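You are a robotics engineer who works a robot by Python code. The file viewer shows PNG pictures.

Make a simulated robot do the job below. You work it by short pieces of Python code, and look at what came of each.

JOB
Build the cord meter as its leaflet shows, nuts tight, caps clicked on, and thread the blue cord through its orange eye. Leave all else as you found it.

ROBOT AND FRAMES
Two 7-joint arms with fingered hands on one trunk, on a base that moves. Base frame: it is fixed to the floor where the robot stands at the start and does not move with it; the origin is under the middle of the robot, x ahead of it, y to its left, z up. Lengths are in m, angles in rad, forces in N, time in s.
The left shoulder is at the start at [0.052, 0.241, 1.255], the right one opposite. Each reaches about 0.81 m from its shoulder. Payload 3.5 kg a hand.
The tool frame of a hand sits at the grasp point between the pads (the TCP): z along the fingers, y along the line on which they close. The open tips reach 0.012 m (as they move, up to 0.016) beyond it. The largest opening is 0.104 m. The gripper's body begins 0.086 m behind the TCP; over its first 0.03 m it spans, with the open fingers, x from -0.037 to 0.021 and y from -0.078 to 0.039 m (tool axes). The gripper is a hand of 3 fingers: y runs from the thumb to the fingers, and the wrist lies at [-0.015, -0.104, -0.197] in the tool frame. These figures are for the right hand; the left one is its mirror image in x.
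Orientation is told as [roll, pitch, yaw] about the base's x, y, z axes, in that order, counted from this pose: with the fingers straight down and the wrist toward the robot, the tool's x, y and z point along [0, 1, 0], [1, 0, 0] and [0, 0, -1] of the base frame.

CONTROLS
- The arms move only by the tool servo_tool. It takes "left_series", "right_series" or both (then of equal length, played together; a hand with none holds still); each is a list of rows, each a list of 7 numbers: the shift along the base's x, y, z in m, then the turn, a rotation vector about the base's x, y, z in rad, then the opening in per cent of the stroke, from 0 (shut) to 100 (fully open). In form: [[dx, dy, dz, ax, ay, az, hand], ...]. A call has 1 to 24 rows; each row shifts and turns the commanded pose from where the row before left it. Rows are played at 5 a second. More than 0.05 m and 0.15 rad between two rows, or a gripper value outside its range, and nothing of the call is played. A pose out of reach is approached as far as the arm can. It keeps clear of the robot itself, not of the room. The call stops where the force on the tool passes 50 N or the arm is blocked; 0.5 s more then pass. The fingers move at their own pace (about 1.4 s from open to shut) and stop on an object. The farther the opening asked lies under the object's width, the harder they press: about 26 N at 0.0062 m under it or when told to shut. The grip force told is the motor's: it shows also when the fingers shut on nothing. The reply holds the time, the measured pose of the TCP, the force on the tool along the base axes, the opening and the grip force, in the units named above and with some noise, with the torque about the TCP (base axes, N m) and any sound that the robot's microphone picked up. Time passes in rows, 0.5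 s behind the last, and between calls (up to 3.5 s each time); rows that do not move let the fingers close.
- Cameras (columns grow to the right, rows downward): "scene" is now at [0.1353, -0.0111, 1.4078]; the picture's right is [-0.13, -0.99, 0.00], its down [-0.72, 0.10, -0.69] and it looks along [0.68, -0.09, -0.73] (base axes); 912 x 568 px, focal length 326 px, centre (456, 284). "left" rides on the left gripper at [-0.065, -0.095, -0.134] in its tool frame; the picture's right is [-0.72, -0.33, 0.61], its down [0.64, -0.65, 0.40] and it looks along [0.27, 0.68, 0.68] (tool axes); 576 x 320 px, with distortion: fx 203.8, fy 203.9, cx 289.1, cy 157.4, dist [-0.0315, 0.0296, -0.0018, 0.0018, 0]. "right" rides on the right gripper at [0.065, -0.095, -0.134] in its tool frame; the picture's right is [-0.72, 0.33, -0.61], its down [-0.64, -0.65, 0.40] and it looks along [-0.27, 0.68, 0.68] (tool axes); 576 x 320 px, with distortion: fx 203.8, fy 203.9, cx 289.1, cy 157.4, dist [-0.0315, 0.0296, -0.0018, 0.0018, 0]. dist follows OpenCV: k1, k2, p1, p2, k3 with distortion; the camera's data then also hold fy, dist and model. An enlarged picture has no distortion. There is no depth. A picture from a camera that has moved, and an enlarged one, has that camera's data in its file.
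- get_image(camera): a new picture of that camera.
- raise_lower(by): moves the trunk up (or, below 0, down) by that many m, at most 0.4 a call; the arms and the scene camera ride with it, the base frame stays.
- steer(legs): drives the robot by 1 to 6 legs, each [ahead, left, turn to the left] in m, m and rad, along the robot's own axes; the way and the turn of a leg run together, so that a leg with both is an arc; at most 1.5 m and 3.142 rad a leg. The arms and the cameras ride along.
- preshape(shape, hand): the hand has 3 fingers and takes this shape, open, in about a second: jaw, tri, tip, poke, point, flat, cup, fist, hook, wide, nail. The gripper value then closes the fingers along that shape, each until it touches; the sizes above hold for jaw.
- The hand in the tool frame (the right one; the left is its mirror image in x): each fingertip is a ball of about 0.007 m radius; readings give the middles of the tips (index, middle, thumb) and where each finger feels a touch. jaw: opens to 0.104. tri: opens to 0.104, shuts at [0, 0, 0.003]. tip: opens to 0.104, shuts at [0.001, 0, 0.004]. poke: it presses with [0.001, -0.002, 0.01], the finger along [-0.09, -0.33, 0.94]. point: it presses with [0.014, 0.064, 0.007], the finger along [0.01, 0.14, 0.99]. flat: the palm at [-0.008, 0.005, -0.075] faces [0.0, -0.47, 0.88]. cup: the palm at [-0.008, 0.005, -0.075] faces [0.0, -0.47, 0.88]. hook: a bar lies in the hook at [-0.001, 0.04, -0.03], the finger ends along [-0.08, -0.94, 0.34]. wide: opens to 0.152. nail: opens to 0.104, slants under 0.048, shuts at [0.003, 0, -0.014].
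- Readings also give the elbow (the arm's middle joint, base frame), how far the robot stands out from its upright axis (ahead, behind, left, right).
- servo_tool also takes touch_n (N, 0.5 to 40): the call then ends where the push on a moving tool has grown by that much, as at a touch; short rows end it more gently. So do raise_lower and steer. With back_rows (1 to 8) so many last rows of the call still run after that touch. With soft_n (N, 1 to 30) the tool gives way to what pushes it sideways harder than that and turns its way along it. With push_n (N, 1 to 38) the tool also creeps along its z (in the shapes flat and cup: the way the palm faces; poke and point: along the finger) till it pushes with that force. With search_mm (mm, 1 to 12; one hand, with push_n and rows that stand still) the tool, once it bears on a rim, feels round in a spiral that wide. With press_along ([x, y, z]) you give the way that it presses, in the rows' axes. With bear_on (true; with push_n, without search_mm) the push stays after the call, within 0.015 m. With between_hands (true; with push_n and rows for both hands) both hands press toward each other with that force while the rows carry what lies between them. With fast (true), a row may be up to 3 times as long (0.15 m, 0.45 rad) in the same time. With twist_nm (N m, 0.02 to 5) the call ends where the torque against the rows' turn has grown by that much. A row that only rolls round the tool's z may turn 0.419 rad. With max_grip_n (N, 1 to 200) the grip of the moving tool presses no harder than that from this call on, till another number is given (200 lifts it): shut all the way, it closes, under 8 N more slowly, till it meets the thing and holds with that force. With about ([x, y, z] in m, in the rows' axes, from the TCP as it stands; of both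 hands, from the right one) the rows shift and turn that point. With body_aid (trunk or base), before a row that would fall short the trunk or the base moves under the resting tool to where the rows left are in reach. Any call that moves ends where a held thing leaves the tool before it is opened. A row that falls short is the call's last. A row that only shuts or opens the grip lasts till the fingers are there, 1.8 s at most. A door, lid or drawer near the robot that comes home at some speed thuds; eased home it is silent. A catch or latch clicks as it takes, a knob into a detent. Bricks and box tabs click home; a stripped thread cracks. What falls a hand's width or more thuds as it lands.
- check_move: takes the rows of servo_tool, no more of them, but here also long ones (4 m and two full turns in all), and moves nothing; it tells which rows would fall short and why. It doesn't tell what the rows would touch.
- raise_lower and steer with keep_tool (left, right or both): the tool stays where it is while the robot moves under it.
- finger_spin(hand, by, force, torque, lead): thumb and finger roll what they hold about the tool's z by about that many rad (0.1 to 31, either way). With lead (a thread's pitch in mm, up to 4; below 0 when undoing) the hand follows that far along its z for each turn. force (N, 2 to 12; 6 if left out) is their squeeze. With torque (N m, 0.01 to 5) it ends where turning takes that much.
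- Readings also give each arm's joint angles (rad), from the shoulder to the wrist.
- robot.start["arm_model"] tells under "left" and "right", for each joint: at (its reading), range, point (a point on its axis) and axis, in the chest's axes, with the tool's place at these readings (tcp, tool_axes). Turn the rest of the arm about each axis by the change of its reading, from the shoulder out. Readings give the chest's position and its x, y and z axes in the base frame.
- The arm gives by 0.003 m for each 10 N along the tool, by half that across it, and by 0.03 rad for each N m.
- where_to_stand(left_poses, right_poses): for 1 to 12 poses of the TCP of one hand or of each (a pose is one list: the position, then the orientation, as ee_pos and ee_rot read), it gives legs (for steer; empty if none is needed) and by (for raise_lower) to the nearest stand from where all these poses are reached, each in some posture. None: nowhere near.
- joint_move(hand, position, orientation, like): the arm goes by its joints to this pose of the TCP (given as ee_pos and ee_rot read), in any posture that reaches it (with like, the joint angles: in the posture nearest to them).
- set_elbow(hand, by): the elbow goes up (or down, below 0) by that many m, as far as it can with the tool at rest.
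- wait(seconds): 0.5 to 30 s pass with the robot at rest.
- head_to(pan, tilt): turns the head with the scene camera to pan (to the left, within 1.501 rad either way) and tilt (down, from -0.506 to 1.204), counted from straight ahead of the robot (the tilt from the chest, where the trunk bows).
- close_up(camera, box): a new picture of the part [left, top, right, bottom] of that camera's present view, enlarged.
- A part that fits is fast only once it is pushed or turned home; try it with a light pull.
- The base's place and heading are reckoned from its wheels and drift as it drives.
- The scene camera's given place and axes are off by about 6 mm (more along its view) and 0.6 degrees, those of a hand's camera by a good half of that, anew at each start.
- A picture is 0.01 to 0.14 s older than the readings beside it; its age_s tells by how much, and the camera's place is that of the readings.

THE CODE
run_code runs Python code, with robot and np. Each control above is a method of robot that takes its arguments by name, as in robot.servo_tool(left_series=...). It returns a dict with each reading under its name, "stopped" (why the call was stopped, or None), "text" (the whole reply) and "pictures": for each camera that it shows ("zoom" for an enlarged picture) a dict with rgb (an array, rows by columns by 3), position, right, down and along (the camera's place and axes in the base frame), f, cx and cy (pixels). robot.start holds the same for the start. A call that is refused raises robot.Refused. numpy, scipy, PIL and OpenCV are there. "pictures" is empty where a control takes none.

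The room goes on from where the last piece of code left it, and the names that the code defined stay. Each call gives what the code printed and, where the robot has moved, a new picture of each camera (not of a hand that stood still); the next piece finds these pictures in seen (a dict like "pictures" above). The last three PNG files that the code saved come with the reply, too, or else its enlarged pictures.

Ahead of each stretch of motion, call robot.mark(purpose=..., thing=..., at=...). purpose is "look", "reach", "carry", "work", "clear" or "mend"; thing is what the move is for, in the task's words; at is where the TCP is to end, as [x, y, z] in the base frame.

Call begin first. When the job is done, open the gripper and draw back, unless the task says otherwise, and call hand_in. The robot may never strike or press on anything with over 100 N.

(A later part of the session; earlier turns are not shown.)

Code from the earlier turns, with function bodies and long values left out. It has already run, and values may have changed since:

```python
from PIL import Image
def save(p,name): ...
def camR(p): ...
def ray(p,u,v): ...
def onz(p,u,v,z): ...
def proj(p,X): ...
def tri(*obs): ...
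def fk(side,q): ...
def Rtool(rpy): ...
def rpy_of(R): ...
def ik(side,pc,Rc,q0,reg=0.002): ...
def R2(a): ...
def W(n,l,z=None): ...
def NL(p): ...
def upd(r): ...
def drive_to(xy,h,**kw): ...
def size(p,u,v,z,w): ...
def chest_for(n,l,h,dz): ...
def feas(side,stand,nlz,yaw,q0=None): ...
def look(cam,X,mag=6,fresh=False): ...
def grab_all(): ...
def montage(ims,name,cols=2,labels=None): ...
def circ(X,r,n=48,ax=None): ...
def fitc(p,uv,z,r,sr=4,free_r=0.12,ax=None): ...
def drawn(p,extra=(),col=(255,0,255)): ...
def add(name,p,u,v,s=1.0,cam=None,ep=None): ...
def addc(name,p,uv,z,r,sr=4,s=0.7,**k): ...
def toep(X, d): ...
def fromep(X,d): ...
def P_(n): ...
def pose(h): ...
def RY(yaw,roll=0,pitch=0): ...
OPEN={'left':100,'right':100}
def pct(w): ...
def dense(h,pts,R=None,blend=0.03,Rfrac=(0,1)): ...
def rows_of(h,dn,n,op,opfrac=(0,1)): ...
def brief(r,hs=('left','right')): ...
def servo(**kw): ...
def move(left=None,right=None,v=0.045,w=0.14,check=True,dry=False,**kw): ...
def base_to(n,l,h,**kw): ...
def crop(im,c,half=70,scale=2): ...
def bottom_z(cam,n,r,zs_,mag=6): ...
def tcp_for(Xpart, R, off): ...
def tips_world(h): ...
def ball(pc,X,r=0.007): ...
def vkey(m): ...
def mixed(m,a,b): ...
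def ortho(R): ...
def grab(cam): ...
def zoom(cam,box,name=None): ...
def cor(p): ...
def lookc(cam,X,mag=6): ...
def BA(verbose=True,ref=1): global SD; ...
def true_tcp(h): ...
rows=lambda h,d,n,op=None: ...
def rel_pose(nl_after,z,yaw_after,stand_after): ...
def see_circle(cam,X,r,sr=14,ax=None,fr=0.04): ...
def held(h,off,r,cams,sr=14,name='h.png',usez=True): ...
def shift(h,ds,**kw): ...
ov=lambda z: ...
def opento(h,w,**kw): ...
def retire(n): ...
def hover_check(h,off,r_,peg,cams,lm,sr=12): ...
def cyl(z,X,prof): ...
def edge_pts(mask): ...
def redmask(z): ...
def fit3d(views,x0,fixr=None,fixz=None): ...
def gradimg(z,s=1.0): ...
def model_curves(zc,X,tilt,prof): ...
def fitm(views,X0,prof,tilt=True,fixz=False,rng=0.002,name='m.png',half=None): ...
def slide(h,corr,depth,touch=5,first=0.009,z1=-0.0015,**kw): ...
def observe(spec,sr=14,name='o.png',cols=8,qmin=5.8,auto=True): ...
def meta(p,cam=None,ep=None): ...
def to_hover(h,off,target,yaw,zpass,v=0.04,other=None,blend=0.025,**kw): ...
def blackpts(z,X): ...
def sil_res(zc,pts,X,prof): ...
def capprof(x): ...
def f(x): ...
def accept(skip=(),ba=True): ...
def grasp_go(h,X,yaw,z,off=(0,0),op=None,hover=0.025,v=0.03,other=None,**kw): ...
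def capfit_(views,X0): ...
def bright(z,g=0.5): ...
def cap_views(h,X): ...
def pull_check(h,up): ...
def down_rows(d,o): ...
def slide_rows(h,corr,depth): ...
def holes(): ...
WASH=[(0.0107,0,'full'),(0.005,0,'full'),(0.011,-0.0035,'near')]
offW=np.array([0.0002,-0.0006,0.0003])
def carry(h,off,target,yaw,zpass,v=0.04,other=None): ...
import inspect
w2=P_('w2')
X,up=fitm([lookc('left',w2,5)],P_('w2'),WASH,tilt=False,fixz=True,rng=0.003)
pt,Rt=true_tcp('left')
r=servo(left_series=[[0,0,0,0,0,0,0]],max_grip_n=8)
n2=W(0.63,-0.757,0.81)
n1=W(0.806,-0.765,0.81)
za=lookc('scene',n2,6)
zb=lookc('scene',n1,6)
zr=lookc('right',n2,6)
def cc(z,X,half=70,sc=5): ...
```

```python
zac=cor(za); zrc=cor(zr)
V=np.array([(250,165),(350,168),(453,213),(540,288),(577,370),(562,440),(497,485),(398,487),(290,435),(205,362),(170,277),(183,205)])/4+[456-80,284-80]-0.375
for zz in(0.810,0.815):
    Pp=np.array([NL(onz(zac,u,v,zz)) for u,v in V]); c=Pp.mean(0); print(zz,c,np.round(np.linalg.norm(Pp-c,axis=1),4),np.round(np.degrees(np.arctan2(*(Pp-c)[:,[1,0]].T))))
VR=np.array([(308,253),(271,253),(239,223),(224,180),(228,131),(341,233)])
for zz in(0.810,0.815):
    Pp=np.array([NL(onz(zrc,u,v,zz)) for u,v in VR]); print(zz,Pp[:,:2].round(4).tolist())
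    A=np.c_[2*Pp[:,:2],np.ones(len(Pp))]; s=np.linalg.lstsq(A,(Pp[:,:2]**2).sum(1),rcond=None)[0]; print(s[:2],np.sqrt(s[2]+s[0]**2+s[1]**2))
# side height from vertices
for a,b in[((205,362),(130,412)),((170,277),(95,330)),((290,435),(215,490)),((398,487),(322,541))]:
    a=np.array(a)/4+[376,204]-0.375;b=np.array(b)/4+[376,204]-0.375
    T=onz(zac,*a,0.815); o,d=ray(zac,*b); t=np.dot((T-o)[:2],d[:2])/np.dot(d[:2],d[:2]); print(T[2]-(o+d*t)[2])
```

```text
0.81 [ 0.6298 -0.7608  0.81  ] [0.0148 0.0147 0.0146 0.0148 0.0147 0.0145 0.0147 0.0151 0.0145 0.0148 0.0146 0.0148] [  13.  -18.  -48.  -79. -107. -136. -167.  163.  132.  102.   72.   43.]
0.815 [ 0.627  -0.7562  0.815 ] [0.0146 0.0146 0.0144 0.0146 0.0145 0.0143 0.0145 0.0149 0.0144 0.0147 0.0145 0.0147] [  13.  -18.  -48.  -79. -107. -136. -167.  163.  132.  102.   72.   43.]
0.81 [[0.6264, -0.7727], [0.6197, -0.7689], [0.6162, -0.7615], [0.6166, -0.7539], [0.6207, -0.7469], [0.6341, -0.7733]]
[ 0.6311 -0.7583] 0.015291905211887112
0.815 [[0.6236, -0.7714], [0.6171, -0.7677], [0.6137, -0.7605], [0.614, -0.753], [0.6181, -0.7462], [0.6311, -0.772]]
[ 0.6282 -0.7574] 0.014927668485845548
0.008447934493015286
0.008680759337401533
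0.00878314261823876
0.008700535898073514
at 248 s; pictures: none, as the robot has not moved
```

```python
zbc=cor(zb)
print([NL(onz(zac,u,v,0.802))[:2].round(4).tolist() for u,v in[(435,65),(490,205),(530,295),(590,410),(675,560)]])
print([NL(onz(zbc,u-912,v,0.802))[:2].round(4).tolist() for u,v in[(1400,210),(1425,285),(1480,385)]], NL(onz(zbc,1385-912,185,0.808)))
V1=np.array([(888,258),(975,255),(1060,283),(1133,335),(1168,400),(1162,458),(1113,492),(1027,497),(930,467),(858,415),(822,348),(835,292)])
V1=(V1-[640,0])/4+[456-80,284-80]-0.375
Pp=np.array([NL(onz(zbc,u,v,0.814)) for u,v in V1]); c1=Pp.mean(0); print(c1,np.round(np.linalg.norm(Pp-c1,axis=1),4),np.round(np.degrees(np.arctan2(*(Pp-c1)[:,[1,0]].T))))
Pp=np.array([NL(onz(zac,u,v,0.814)) for u,v in V]); c2=Pp.mean(0); print(c2)
nut1=W(*c1); nut2=W(*c2)
p=pose('right')[0]
for yaw in(-0.035,0.49):
    move(right=dict(pts=[nut2+[0,0,0.03],nut2],R=RY(yaw)),dry=True)
    print(feas('right',(0.19,-0.28,0),(c2[0],c2[1],0.814),yaw)) 
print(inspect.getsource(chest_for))
for yaw in(-0.5,-0.25,0,0.25,0.49):
    move(right=dict(pts=[nut1+[0,0,0.05],nut1],R=RY(yaw)),dry=True)
```

```text
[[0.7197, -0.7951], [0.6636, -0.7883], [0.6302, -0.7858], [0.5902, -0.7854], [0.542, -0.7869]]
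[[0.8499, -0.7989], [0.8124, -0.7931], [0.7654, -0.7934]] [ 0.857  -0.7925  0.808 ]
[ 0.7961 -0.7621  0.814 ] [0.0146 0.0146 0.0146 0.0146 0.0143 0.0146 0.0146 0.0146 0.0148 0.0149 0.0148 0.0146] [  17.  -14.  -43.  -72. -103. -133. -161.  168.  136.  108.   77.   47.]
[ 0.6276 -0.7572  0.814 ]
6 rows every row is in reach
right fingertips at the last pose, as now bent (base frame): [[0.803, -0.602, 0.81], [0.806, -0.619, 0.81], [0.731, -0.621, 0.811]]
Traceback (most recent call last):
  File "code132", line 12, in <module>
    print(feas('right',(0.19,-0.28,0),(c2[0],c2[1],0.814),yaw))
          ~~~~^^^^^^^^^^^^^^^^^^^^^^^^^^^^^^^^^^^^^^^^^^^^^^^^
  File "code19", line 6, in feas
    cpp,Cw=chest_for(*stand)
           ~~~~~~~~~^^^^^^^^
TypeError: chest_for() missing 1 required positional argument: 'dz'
at 248 s; pictures: scene
```

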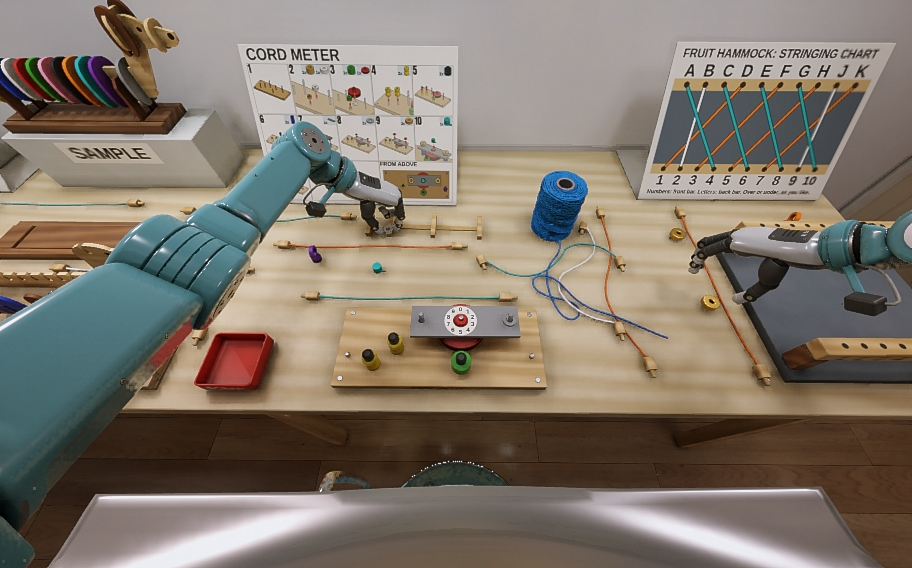

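```python
for yaw in(-0.035,0.49):
    move(right=dict(pts=[nut2+[0,0,0.03],nut2],R=RY(yaw)),dry=True)
    print(feas('right',(0.19,-0.28,0,-0.06),(c2[0],c2[1],0.814),yaw)) 
for yaw in(-0.49,0.03,0.55):
    move(right=dict(pts=[nut1+[0,0,0.05],nut1],R=RY(yaw)),dry=True)
    print(feas('right',(0.19,-0.28,0,-0.06),(c1[0],c1[1],0.814),yaw)) 
for nm in('sR','sL'):
  for yaw in(0.3,0.6,0.9,1.2):
    print(nm,yaw,feas('right',(0.19,-0.28,0,-0.06),tuple(NL(P_(nm))+[0,0,0.01]),yaw)) 
```

```text
6 rows every row is in reach
right fingertips at the last pose, as now bent (base frame): [[0.803, -0.602, 0.81], [0.806, -0.619, 0.81], [0.731, -0.621, 0.811]]
e0.000 m0.76 q4=1.75 el[ 0.24 -0.78  1.03]
2 rows every row is in reach
right fingertips at the last pose, as now bent (base frame): [[0.792, -0.586, 0.81], [0.804, -0.599, 0.81], [0.739, -0.638, 0.811]]
e0.000 m0.99 q4=1.52 el[ 0.27 -0.78  1.04]
10 rows every row is in reach
right fingertips at the last pose, as now bent (base frame): [[0.97, -0.589, 0.81], [0.967, -0.605, 0.81], [0.898, -0.574, 0.811]]
e0.000 m0.97 q4=1.06 el[ 0.42 -0.7   1.02]
7 rows every row is in reach
right fingertips at the last pose, as now bent (base frame): [[0.968, -0.57, 0.81], [0.973, -0.587, 0.81], [0.897, -0.593, 0.811]]
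e0.000 m0.84 q4=0.88 el[ 0.42 -0.7   1.03]
7 rows right hand would fall short: row 7 (row 7: the arm is stretched; short by 0.007 m and 0.0 rad; the last pose is in reach with the trunk moved by -0.1 m; with body_aid the robot looks for a place from which the rows are in reach)
right fingertips at the last pose, as now bent (base frame): [[0.956, -0.555, 0.81], [0.969, -0.567, 0.81], [0.907, -0.611, 0.811]]
e0.007 m0.17 q4=0.20 el[ 0.48 -0.68  1.1 ]
sR 0.3 e0.000 m0.15 q4=2.37 el[ 0.45 -0.69  1.04]
sR 0.6 e0.000 m0.17 q4=2.34 el[ 0.41 -0.7   1.02]
sR 0.9 e0.000 m0.24 q4=2.27 el[ 0.41 -0.71  1.04]
sR 1.2 e0.000 m0.34 q4=2.17 el[ 0.42 -0.71  1.03]
sL 0.3 e0.000 m0.48 q4=2.04 el[ 0.54 -0.54  1.13]
sL 0.6 e0.000 m0.46 q4=2.06 el[ 0.52 -0.58  1.1 ]
sL 0.9 e0.000 m0.48 q4=2.03 el[ 0.51 -0.6   1.07]
sL 1.2 e0.000 m0.56 q4=1.95 el[ 0.51 -0.61  1.07]
at 248 s; pictures: scene
```

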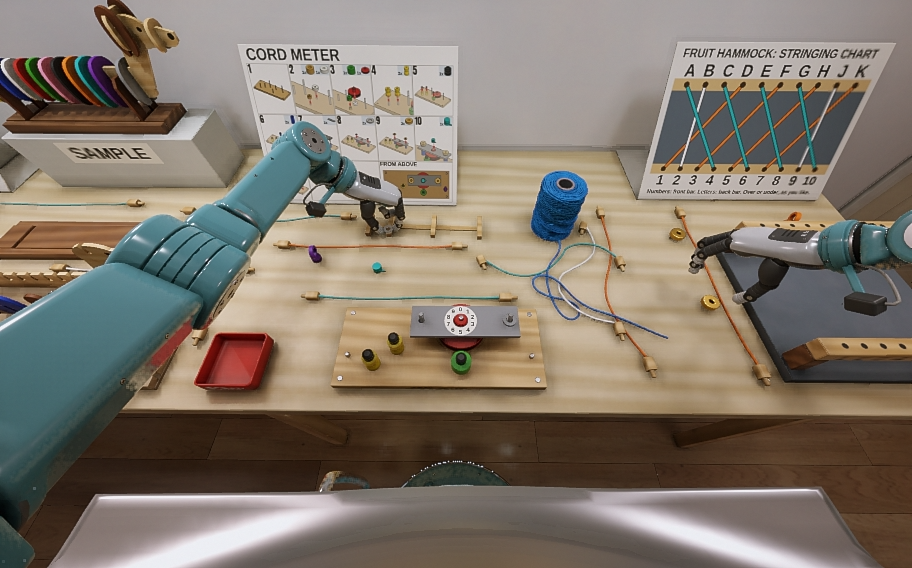

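```python
retire('w2')
robot.mark(purpose='reach',thing='brass nut',at=list(map(float,nut2)))
r=upd(robot.preshape(shape='tip',hand='right')); OPEN['right']=100; brief(r,['right'])
grab('left')
tg=P_('sL')+[0,0,0.0095]
robot.mark(purpose='carry',thing='second washer onto the left stud',at=list(map(float,tg)))
r=carry('left',np.array(offW),tg,-1.25,0.915,other=dict(pts=[nut2+[0,0,0.03]],R=RY(0.49),op=pct(0.043),opfrac=(0,0.7)))
observe({'left':['scrFL','scrFR','eR','sR','scrBR','eL'],'scene':['sR','scrFL','scrFR','eL','eR','scrBR']})
grab('right')
pt,Rt=true_tcp('left'); X0=pt+Rt@np.array(offW)
Xw,up=fitm([lookc('left',X0,5),lookc('scene',X0,6)],X0,WASH,tilt=True)
print('off',Rt.T@(Xw-pt),'err',NL(P_('sL')-Xw))
```

```text
left_touch : [[-0.0007, 0.008, 0.0042], None, [-0.0001, -0.012, 0.0032]]
right NL [ 0.6262 -0.7189  0.8844] rpy [ 0.002 -0.007  0.597] F [0.8, -1.0, 0.6] T [-0.01, 0.01, -0.01] w 0.0974 g 0.1 el [ 0.29 -0.82  1.18] q [0.625, 1.527, -0.845, 1.756, 1.841, -0.651, -0.607]
left_touch : [[-0.0012, 0.0091, 0.0039], None, [0.0003, -0.0114, 0.0033]]
left joints allow a turn about the tool's z of : [3.316, -1.396]
right joints allow a turn about the tool's z of : [0.0, -2.443]
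left NL [ 0.5719 -0.2288  0.8962] rpy [-0.001 -0.001 -1.256] F [0.2, -0.8, 0.0] T [0.0, -0.03, 0.02] w 0.0155 g 7.2 el [0.42 0.09 0.97] q [0.656, 0.494, -0.744, 2.159, 0.942, -1.454, -0.159]
right NL [ 0.6291 -0.7578  0.845 ] rpy [-0.004  0.002  0.493] F [-0.7, 0.2, 1.4] T [-0.03, 0.03, -0.03] w 0.0428 g 0.0 el [ 0.29 -0.82  1.16] q [0.567, 1.482, -0.876, 1.611, 1.887, -0.569, -0.677]
ep 9 [ 1.6  -2.68 -0.12 -0.02  0.1  -9.4 ] rms mm 0.12 worst [('eR', 'left', 0.42), ('eR', 'scene', 0.4), ('eL', 'right', 0.35)]
fit NL [ 0.5724 -0.2284  0.8955] axis NL [-0.0036  0.0495  0.9988] q 4.64
off [ 0.0003 -0.0006  0.0004] err [ 0.     -0.0001 -0.0099]
at 252 s; pictures: scene, right, left, o.png, m.png
```

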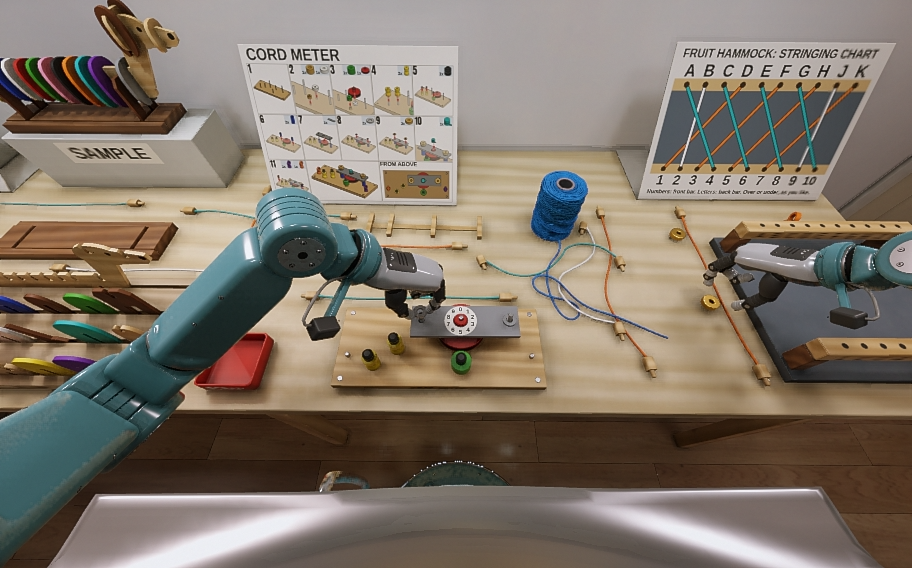

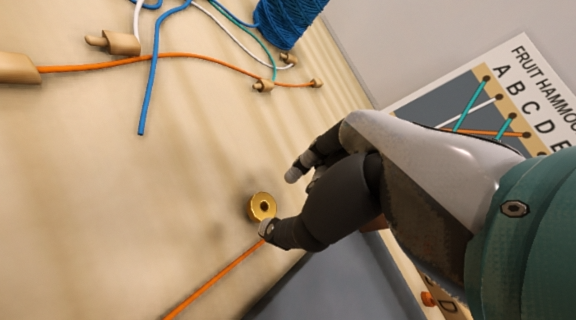

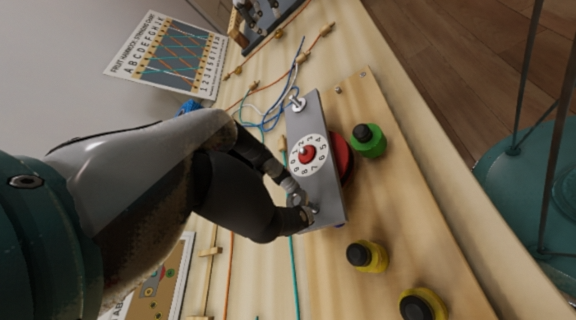

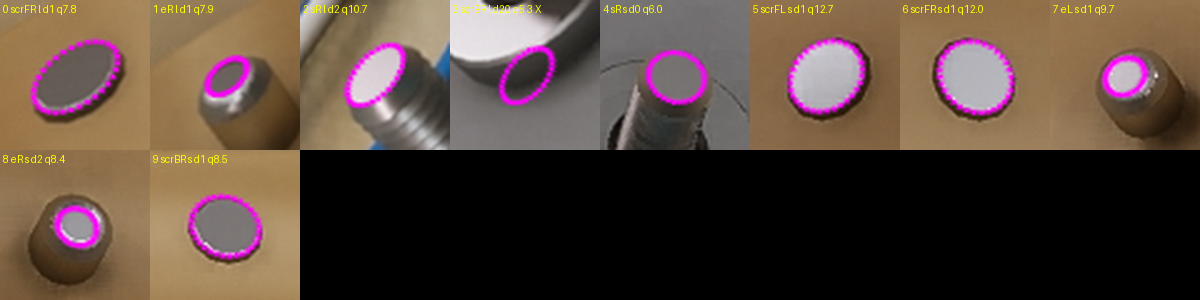

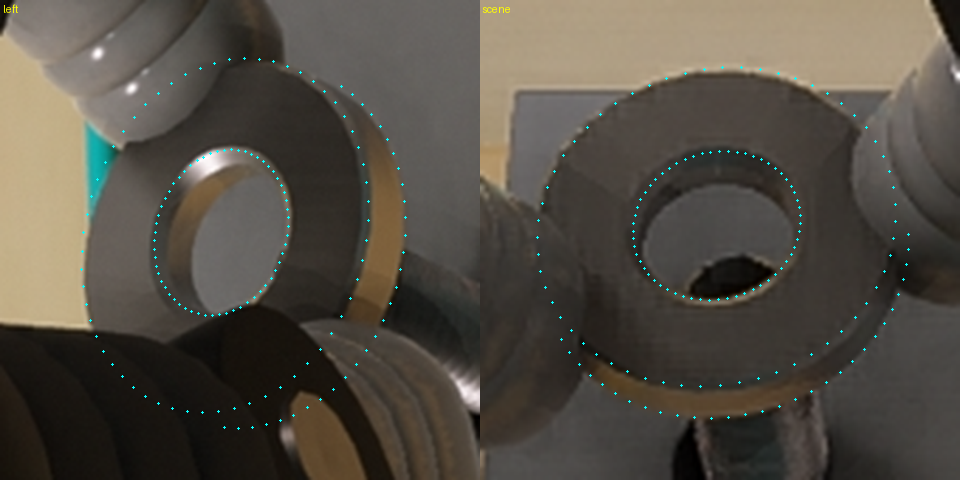

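```python
r=slide('left',W(0,-0.0001),0.0166,touch=5)
grab('left');grab('scene')
montage([lookc('left',P_('sL')+[0,0,-0.006],6),lookc('scene',P_('sL')+[0,0,-0.006],6)],'a.png',2)
NUT=[(0.0145,0,'full'),(0.005,0,'full'),(0.0147,-0.0088,'near')]
grab('right')
Xn,up=fitm([lookc('right',nut2,4),lookc('scene',nut2,6)],nut2,NUT,tilt=False,rng=0.002)
Xn2,up=fitm([lookc('right',nut2,4)],Xn,NUT,tilt=False,fixz=True,rng=0.002,name='m2.png')
```

```text
left_touch : [[-0.0011, 0.0091, 0.0035], None, [0.0001, -0.0116, 0.0027]]
left joints allow a turn about the tool's z of : [3.316, -1.571]
left NL [ 0.5731 -0.2285  0.8795] rpy [-0.001 -0.001 -1.258] F [-0.5, 0.2, 0.7] T [-0.03, -0.01, 0.02] w 0.0147 g 7.9 el [0.41 0.09 0.97] q [0.628, 0.501, -0.754, 2.135, 0.923, -1.412, -0.19]
went down 0.0167 of 0.0166
fit NL [ 0.6291 -0.7574  0.8132] axis NL [0. 0. 1.] q 6.29
fit NL [ 0.6295 -0.7575  0.8132] axis NL [0. 0. 1.] q 7.09
at 253 s; pictures: scene, left, a.png, m.png, m2.png
```

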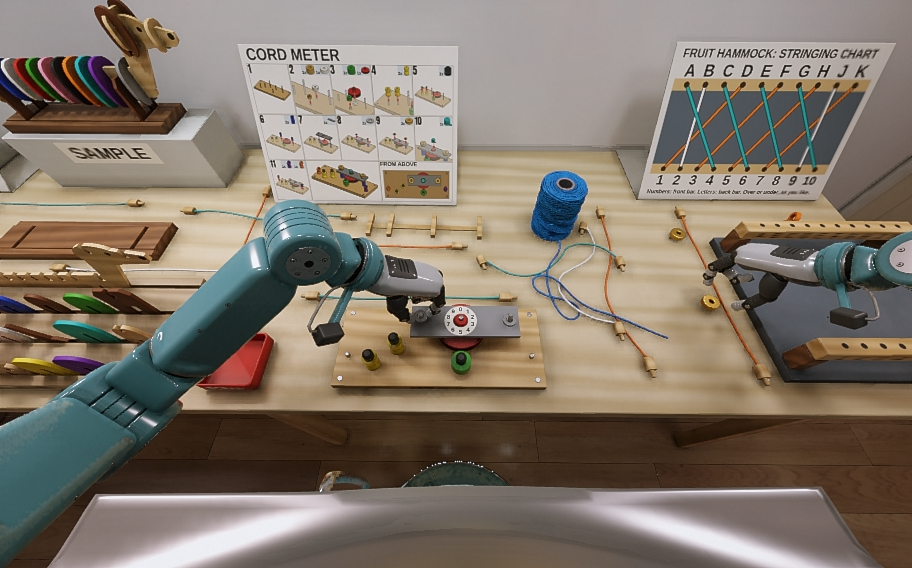

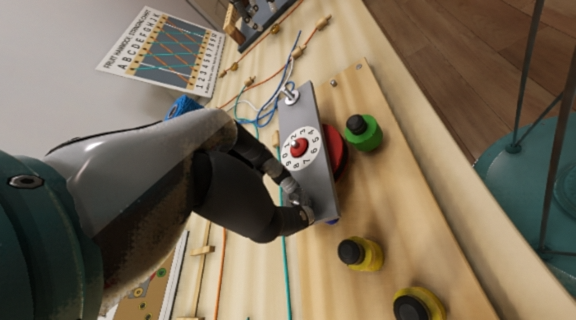

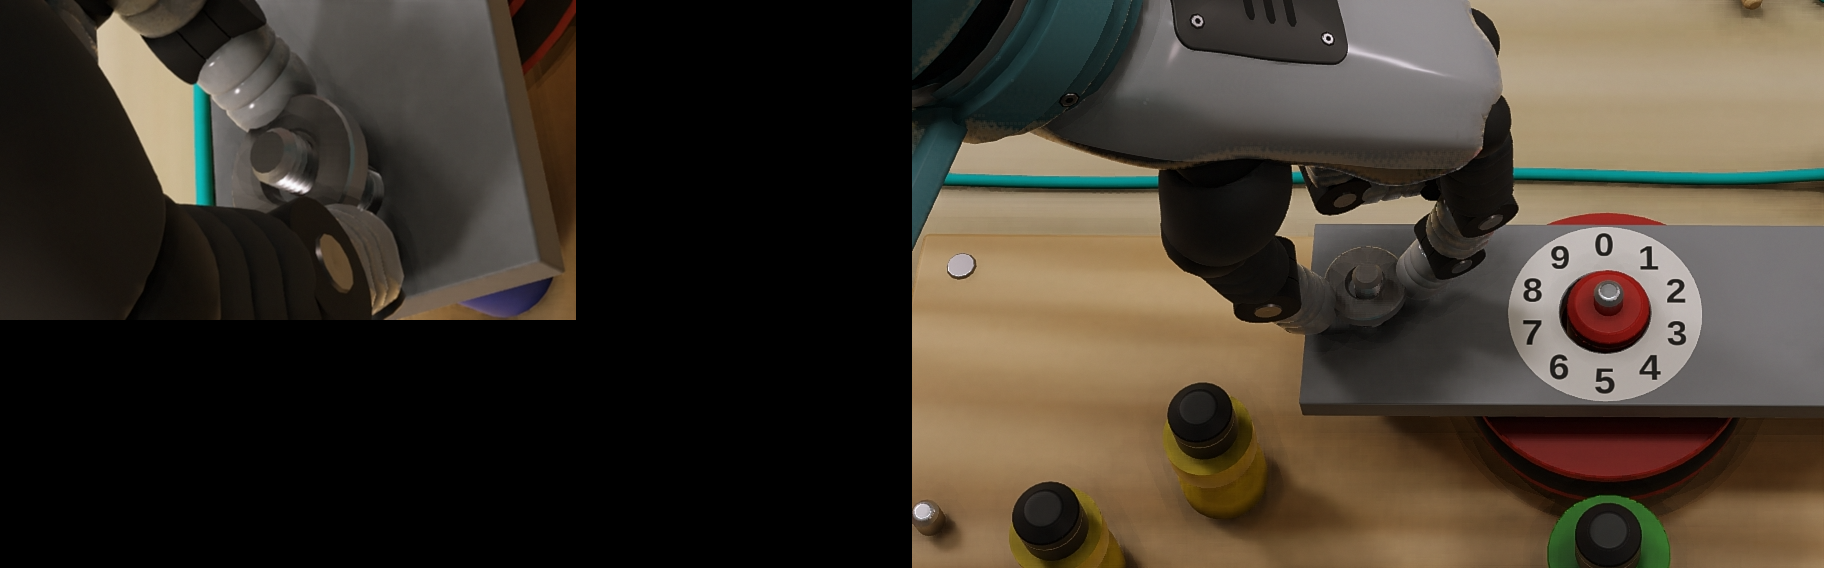

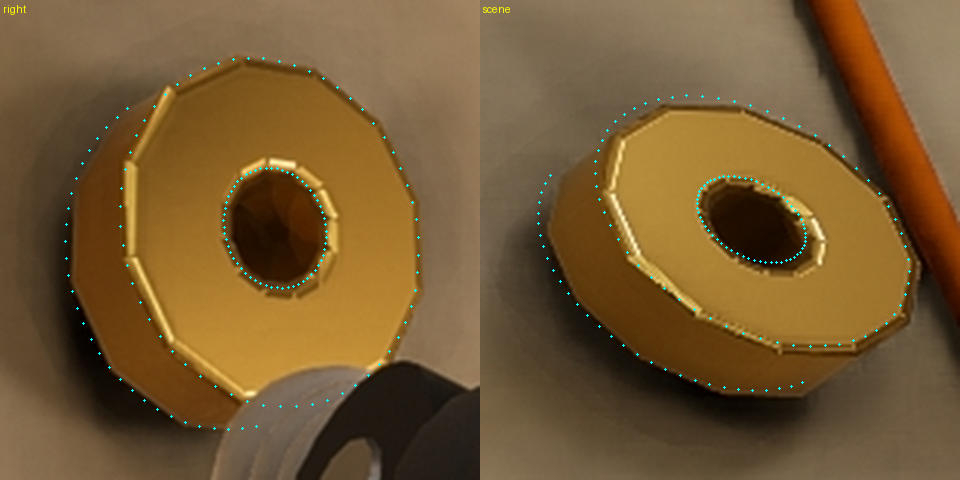

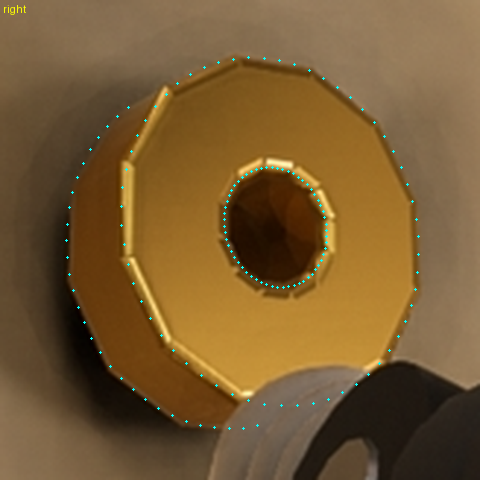

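```python
robot.mark(purpose='clear',thing='washer on the left stud',at=list(map(float,P_('sL')+[0,0,0.03])))
r=servo(left_series=[[0,0,0,0,0,0,pct(0.031)]])
grab('right'); p=pose('left')[0]; teal=P_('teal'); print(NL(teal))
robot.mark(purpose='reach',thing='brass nut',at=list(map(float,Xn2)))
Xg=0.5*(Xn+Xn2)
r=grasp_go('right',Xg,0.49,0.8137,off=(0,-0.001),v=0.035,other=dict(pts=[p+[0,0,0.035],teal+W(-0.02,0,0.09),teal+[0,0,0.045]],R=RY(-0.6),Rfrac=(0.2,1),blend=0.03))
r=servo(right_series=[[0,0,0,0,0,0,0]],max_grip_n=8); brief(r,['right'])
grab_all()
montage([lookc('right',Xg,4),lookc('scene',Xg,6),lookc('scene',P_('ax')+[0,0,0.02],5)],'a.png',2)
```

```text
[ 0.7187 -0.1286  0.815 ]
left joints allow a turn about the tool's z of : [2.094, -1.92]
right joints allow a turn about the tool's z of : [0.0, -2.269]
left NL [ 0.7178 -0.129   0.8601] rpy [ 0.002  0.001 -0.603] F [0.2, -0.4, -0.4] T [-0.04, -0.01, -0.02] w 0.0282 g 0.1 el [0.42 0.09 0.98] q [0.674, 0.517, -0.588, 1.796, 0.703, -1.292, 0.07]
right NL [ 0.6285 -0.7563  0.8134] rpy [0.003 0.003 0.492] F [0.3, 0.9, 0.3] T [-0.03, -0.01, 0.01] w 0.0428 g 0.0 el [ 0.3  -0.82  1.14] q [0.541, 1.408, -0.885, 1.538, 1.887, -0.546, -0.726]
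left_mean force : [-0.14, 0.02, -0.06]
right_mean force : [-0.07, -0.2, 0.23]
right_touch : [[0.0005, 0.0144, 0.0034], None, [-0.0007, -0.0143, 0.0022]]
right joints allow a turn about the tool's z of : [0.0, -2.269]
right NL [ 0.6287 -0.7564  0.8136] rpy [0.003 0.003 0.492] F [-0.5, 0.1, 0.4] T [-0.02, 0.02, 0.03] w 0.0234 g 7.7 el [ 0.3  -0.82  1.14] q [0.541, 1.41, -0.885, 1.538, 1.887, -0.546, -0.726]
at 259 s; pictures: scene, right, left, a.png
```

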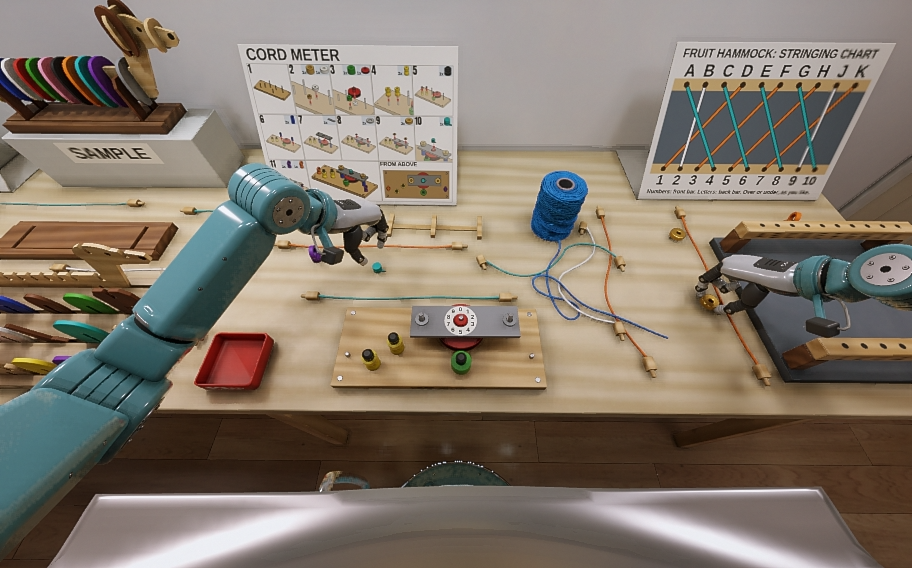

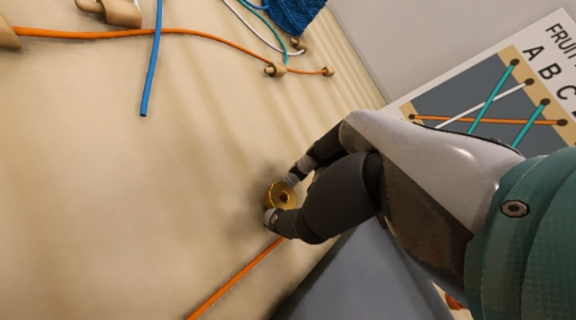

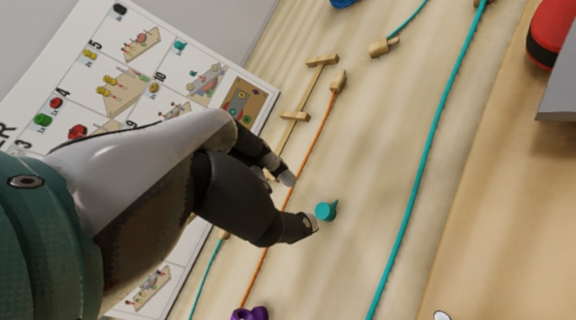

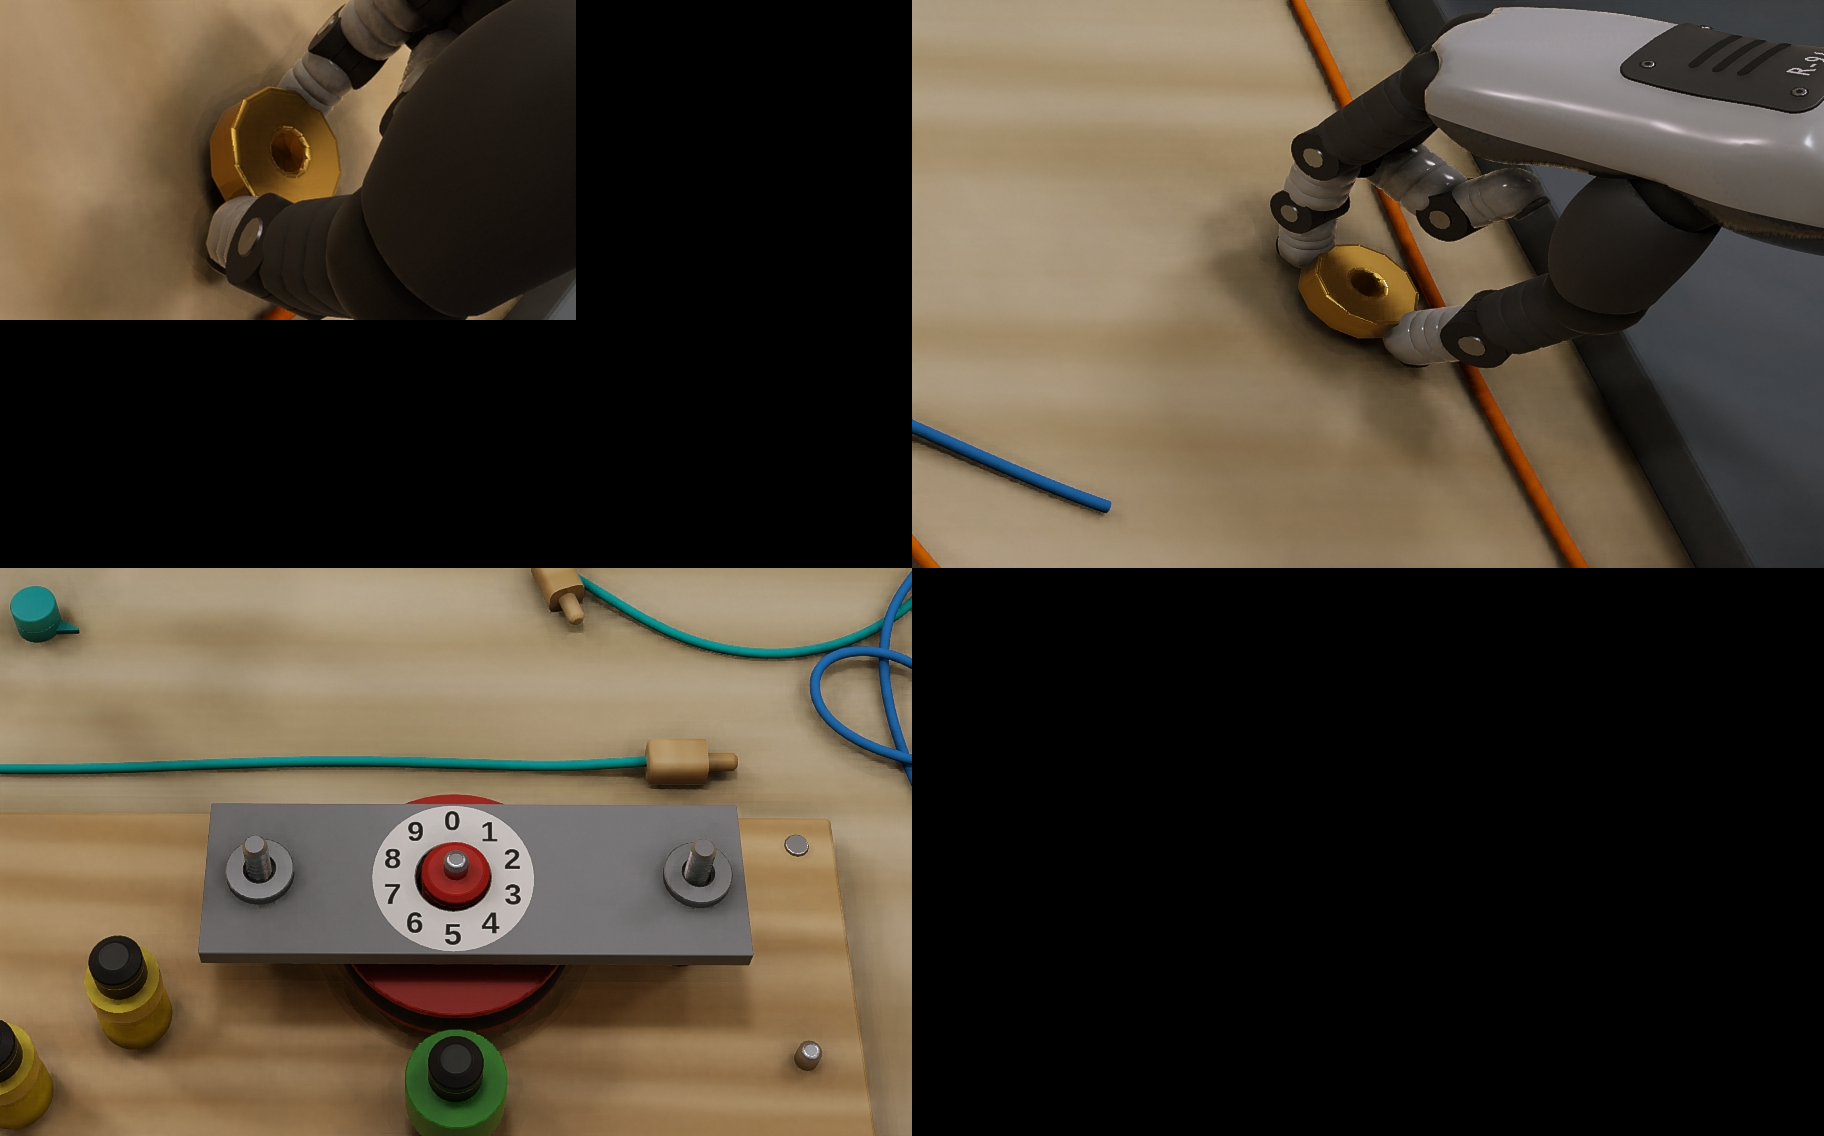

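```python
pt,Rt=true_tcp('right')
Xn,up=fitm([lookc('right',Xg,4)],Xg,NUT,tilt=False,fixz=True,rng=0.002); offN=Rt.T@(Xn-pt); print(offN)
tg=P_('sR')+[0,0,0.0175]
robot.mark(purpose='carry',thing='brass nut onto the right stud',at=list(map(float,tg)))
r=carry('right',offN,tg,1.1,0.925)
observe({'right':['scrFL','scrFR','eR','sL','scrBR','eL','scrBL'],'scene':['sL','scrFL','scrFR','eL','eR','scrBL']})
pt,Rt=true_tcp('right'); X0=pt+Rt@offN
Xw,up=fitm([lookc('right',X0,4),lookc('scene',X0,6)],X0,NUT,tilt=True)
print('off',Rt.T@(Xw-pt),'err',NL(P_('sR')-(Xw-0.013*up)))
```

```text
fit NL [ 0.6303 -0.7558  0.8132] axis NL [0. 0. 1.] q 4.76
[-0.0002  0.0014  0.0005]
right_touch : [[0.0013, 0.0143, 0.0046], None, [-0.0005, -0.0143, 0.0038]]
right joints allow a turn about the tool's z of : [1.222, -3.491]
right NL [ 0.5685 -0.3719  0.9018] rpy [ 0.003 -0.003  1.095] F [0.3, 0.1, -0.9] T [0.02, 0.02, 0.01] w 0.0232 g 8.2 el [ 0.42 -0.72  1.03] q [0.841, 0.777, -0.974, 2.262, 0.986, -1.218, 0.127]
ep 9 [ 1.6  -2.75 -0.12 -0.01  0.12 -9.38] rms mm 0.12 worst [('eR', 'left', 0.43), ('eR', 'scene', 0.4), ('eL', 'right', 0.36)]
fit NL [ 0.5686 -0.3698  0.9026] axis NL [0.017  0.0205 0.9996] q 5.1
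off [ 0.      0.0009 -0.0001] err [ 0.0006  0.0016 -0.0041]
at 262 s; pictures: scene, right, o.png, m.png
```

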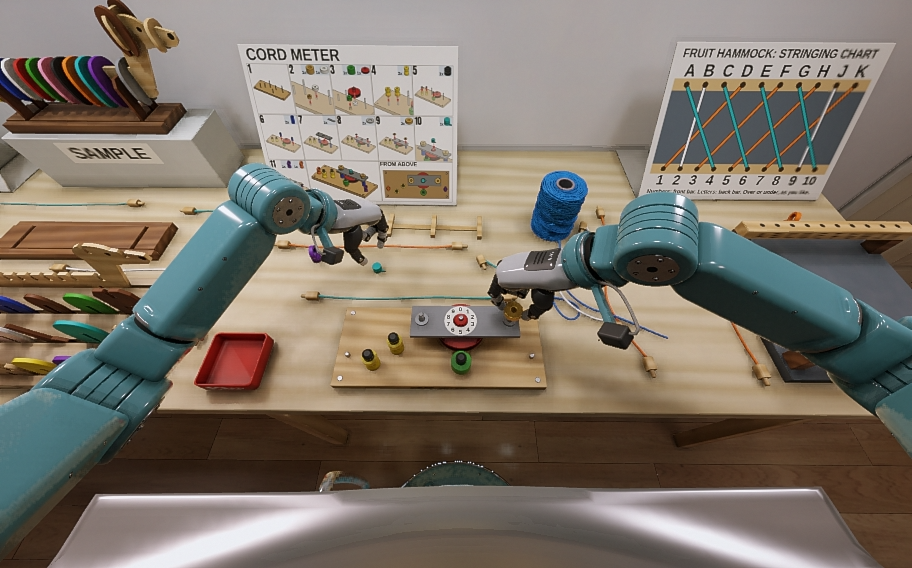

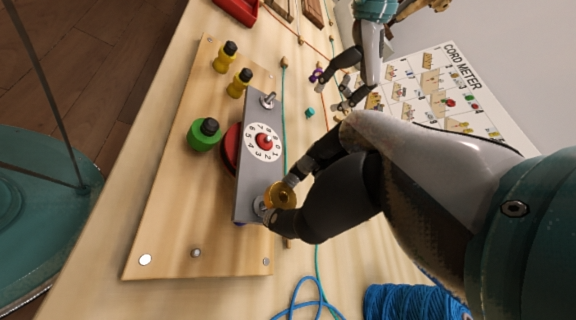

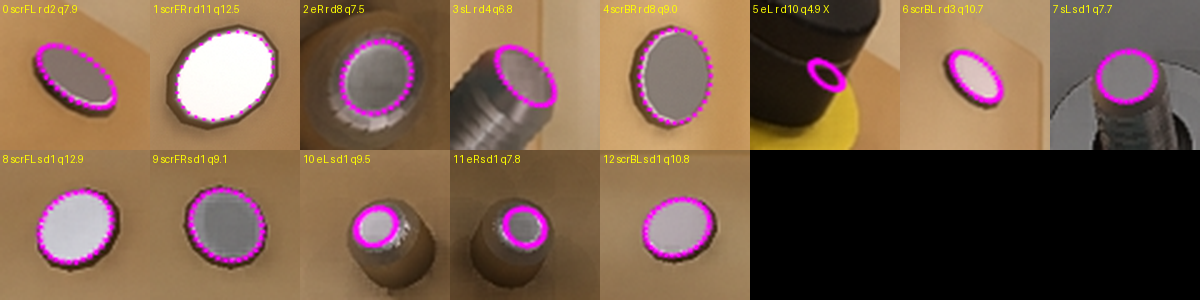

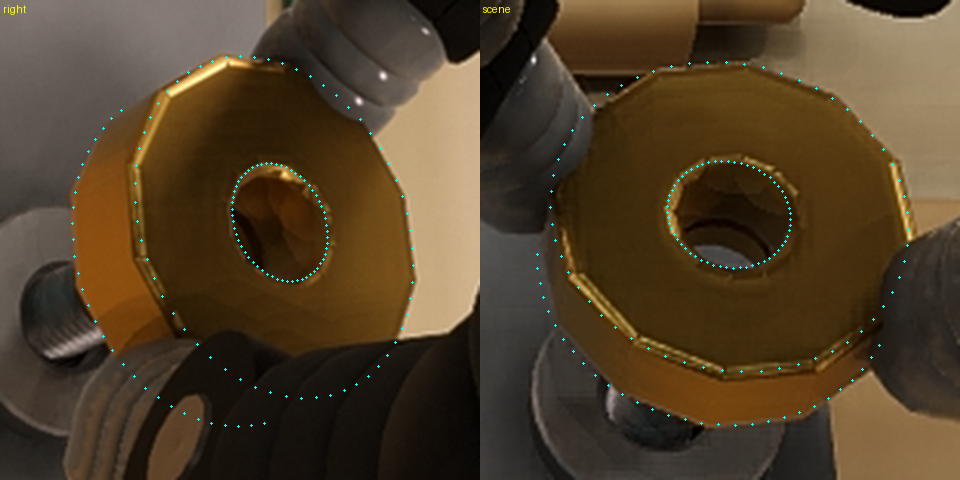

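```python
offN=Rt.T@(Xw-pt)
r=slide('right',W(0.0006,0.0018),0.016,touch=3,first=0.009)
observe({'right':['scrFL','scrFR','eR','sL','scrBR','scrBL']})
grab('scene')
pt,Rt=true_tcp('right'); X0=pt+Rt@offN
Xw,up=fitm([lookc('right',X0,4),lookc('scene',X0,6)],X0,NUT,tilt=True)
print('off',Rt.T@(Xw-pt),'err',NL(P_('sR')-(Xw-0.013*up)))
```

```text
right_touch : [[0.0014, 0.0137, 0.0038], None, [0.0005, -0.0139, 0.0034]]
right joints allow a turn about the tool's z of : [1.222, -3.491]
right NL [ 0.568  -0.3692  0.8862] rpy [ 0.003 -0.003  1.097] F [1.1, -0.4, 0.0] T [-0.01, 0.01, 0.02] w 0.0241 g 8.2 el [ 0.41 -0.72  1.03] q [0.829, 0.778, -1.012, 2.236, 0.955, -1.173, 0.119]
went down 0.0156 of 0.016
ep 9 [ 1.58 -2.77 -0.12  0.    0.14 -9.35] rms mm 0.12 worst [('eR', 'left', 0.42), ('eR', 'scene', 0.39), ('eL', 'right', 0.36)]
fit NL [ 0.5687 -0.368   0.8885] axis NL [0.0218 0.0634 0.9977] q 5.07
off [ 0.0008  0.0006 -0.0013] err [0.0005 0.0003 0.01  ]
at 264 s; pictures: scene, right, o.png, m.png
```

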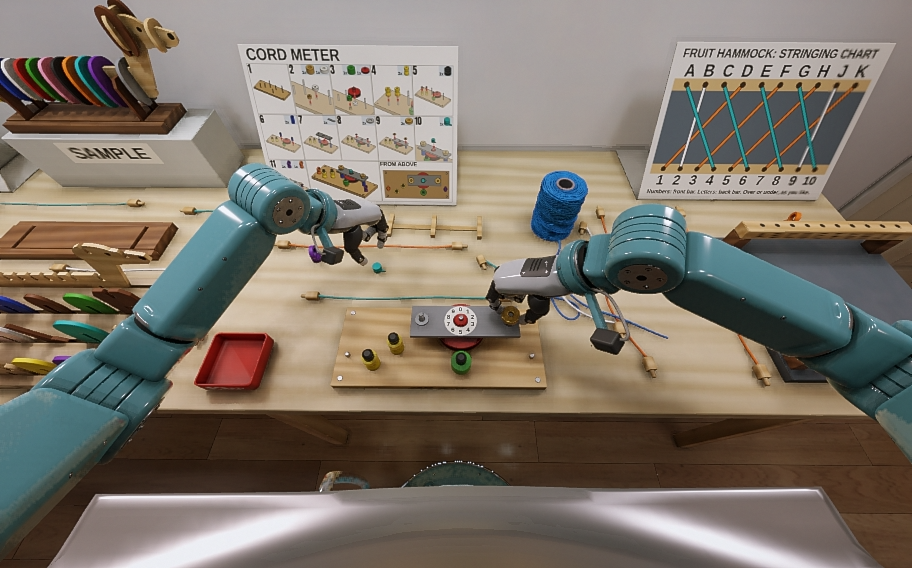

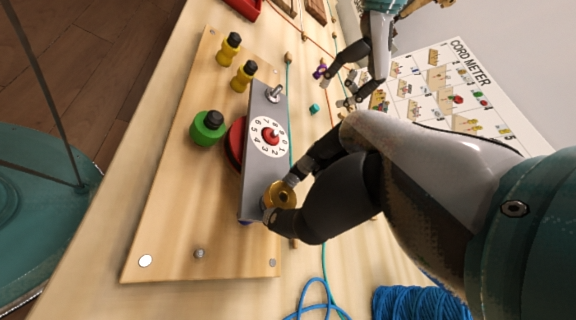

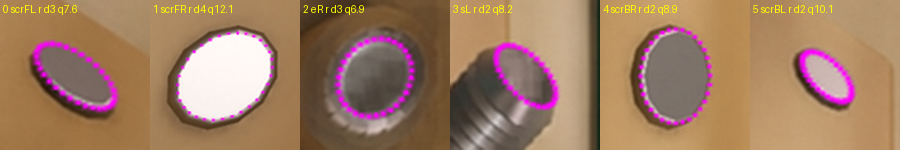

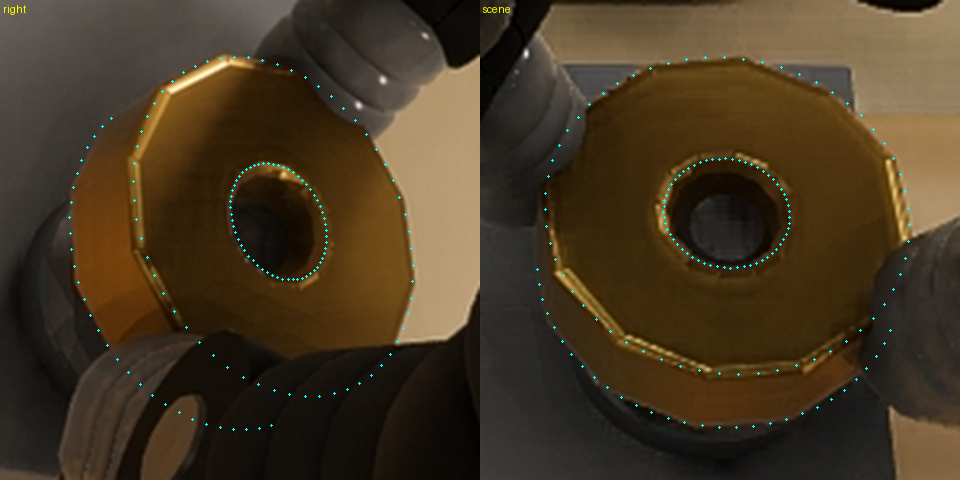

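```python
z0=pose('right')[0][2]
r=servo(right_series=rows('right',[0,0,-0.008],5),touch_n=3); brief(r,['right']); print(z0-pose('right')[0][2])
observe({'right':['scrFL','scrFR','eR','sL','scrBR','scrBL']})
grab('scene')
pt,Rt=true_tcp('right'); X0=pt+Rt@offN
Xw,up=fitm([lookc('right',X0,4),lookc('scene',X0,6)],X0,NUT,tilt=True)
print('tcp',NL(pt),'off',Rt.T@(Xw-pt),'err',NL(P_('sR')-(Xw-0.013*up)))
```

```text
STOPPED: stopped in row 3 (right hand): the force on the tool changed by as much as was asked; the commanded pose now lies on the row's line, as far along as the tool got
right_touch : [[0.0019, 0.0138, 0.0037], None, [0.0005, -0.0138, 0.0034]]
right joints allow a turn about the tool's z of : [1.222, -3.491]
stopped in row 3 (right hand) : the force on the tool changed by as much as was asked; the commanded pose now lies on the row's line, as far along as the tool got
right NL [ 0.5701 -0.3685  0.8866] rpy [ 0.001 -0.003  1.095] F [0.5, 0.2, 1.4] T [0.02, -0.03, -0.01] w 0.0244 g 7.7 el [ 0.41 -0.72  1.03] q [0.826, 0.778, -1.014, 2.232, 0.951, -1.169, 0.117]
-0.00040000000000006697
ep 9 [ 1.61 -2.75 -0.1  -0.01  0.14 -9.32] rms mm 0.12 worst [('eR', 'left', 0.41), ('eR', 'scene', 0.38), ('eL', 'right', 0.36)]
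fit NL [ 0.5691 -0.3684  0.8876] axis NL [0.0221 0.0363 0.9991] q 5.27
tcp [ 0.5695 -0.3687  0.886 ] off [ 0.0005  0.0001 -0.0016] err [0.0003 0.0004 0.011 ]
at 265 s; pictures: scene, o.png, m.png
```

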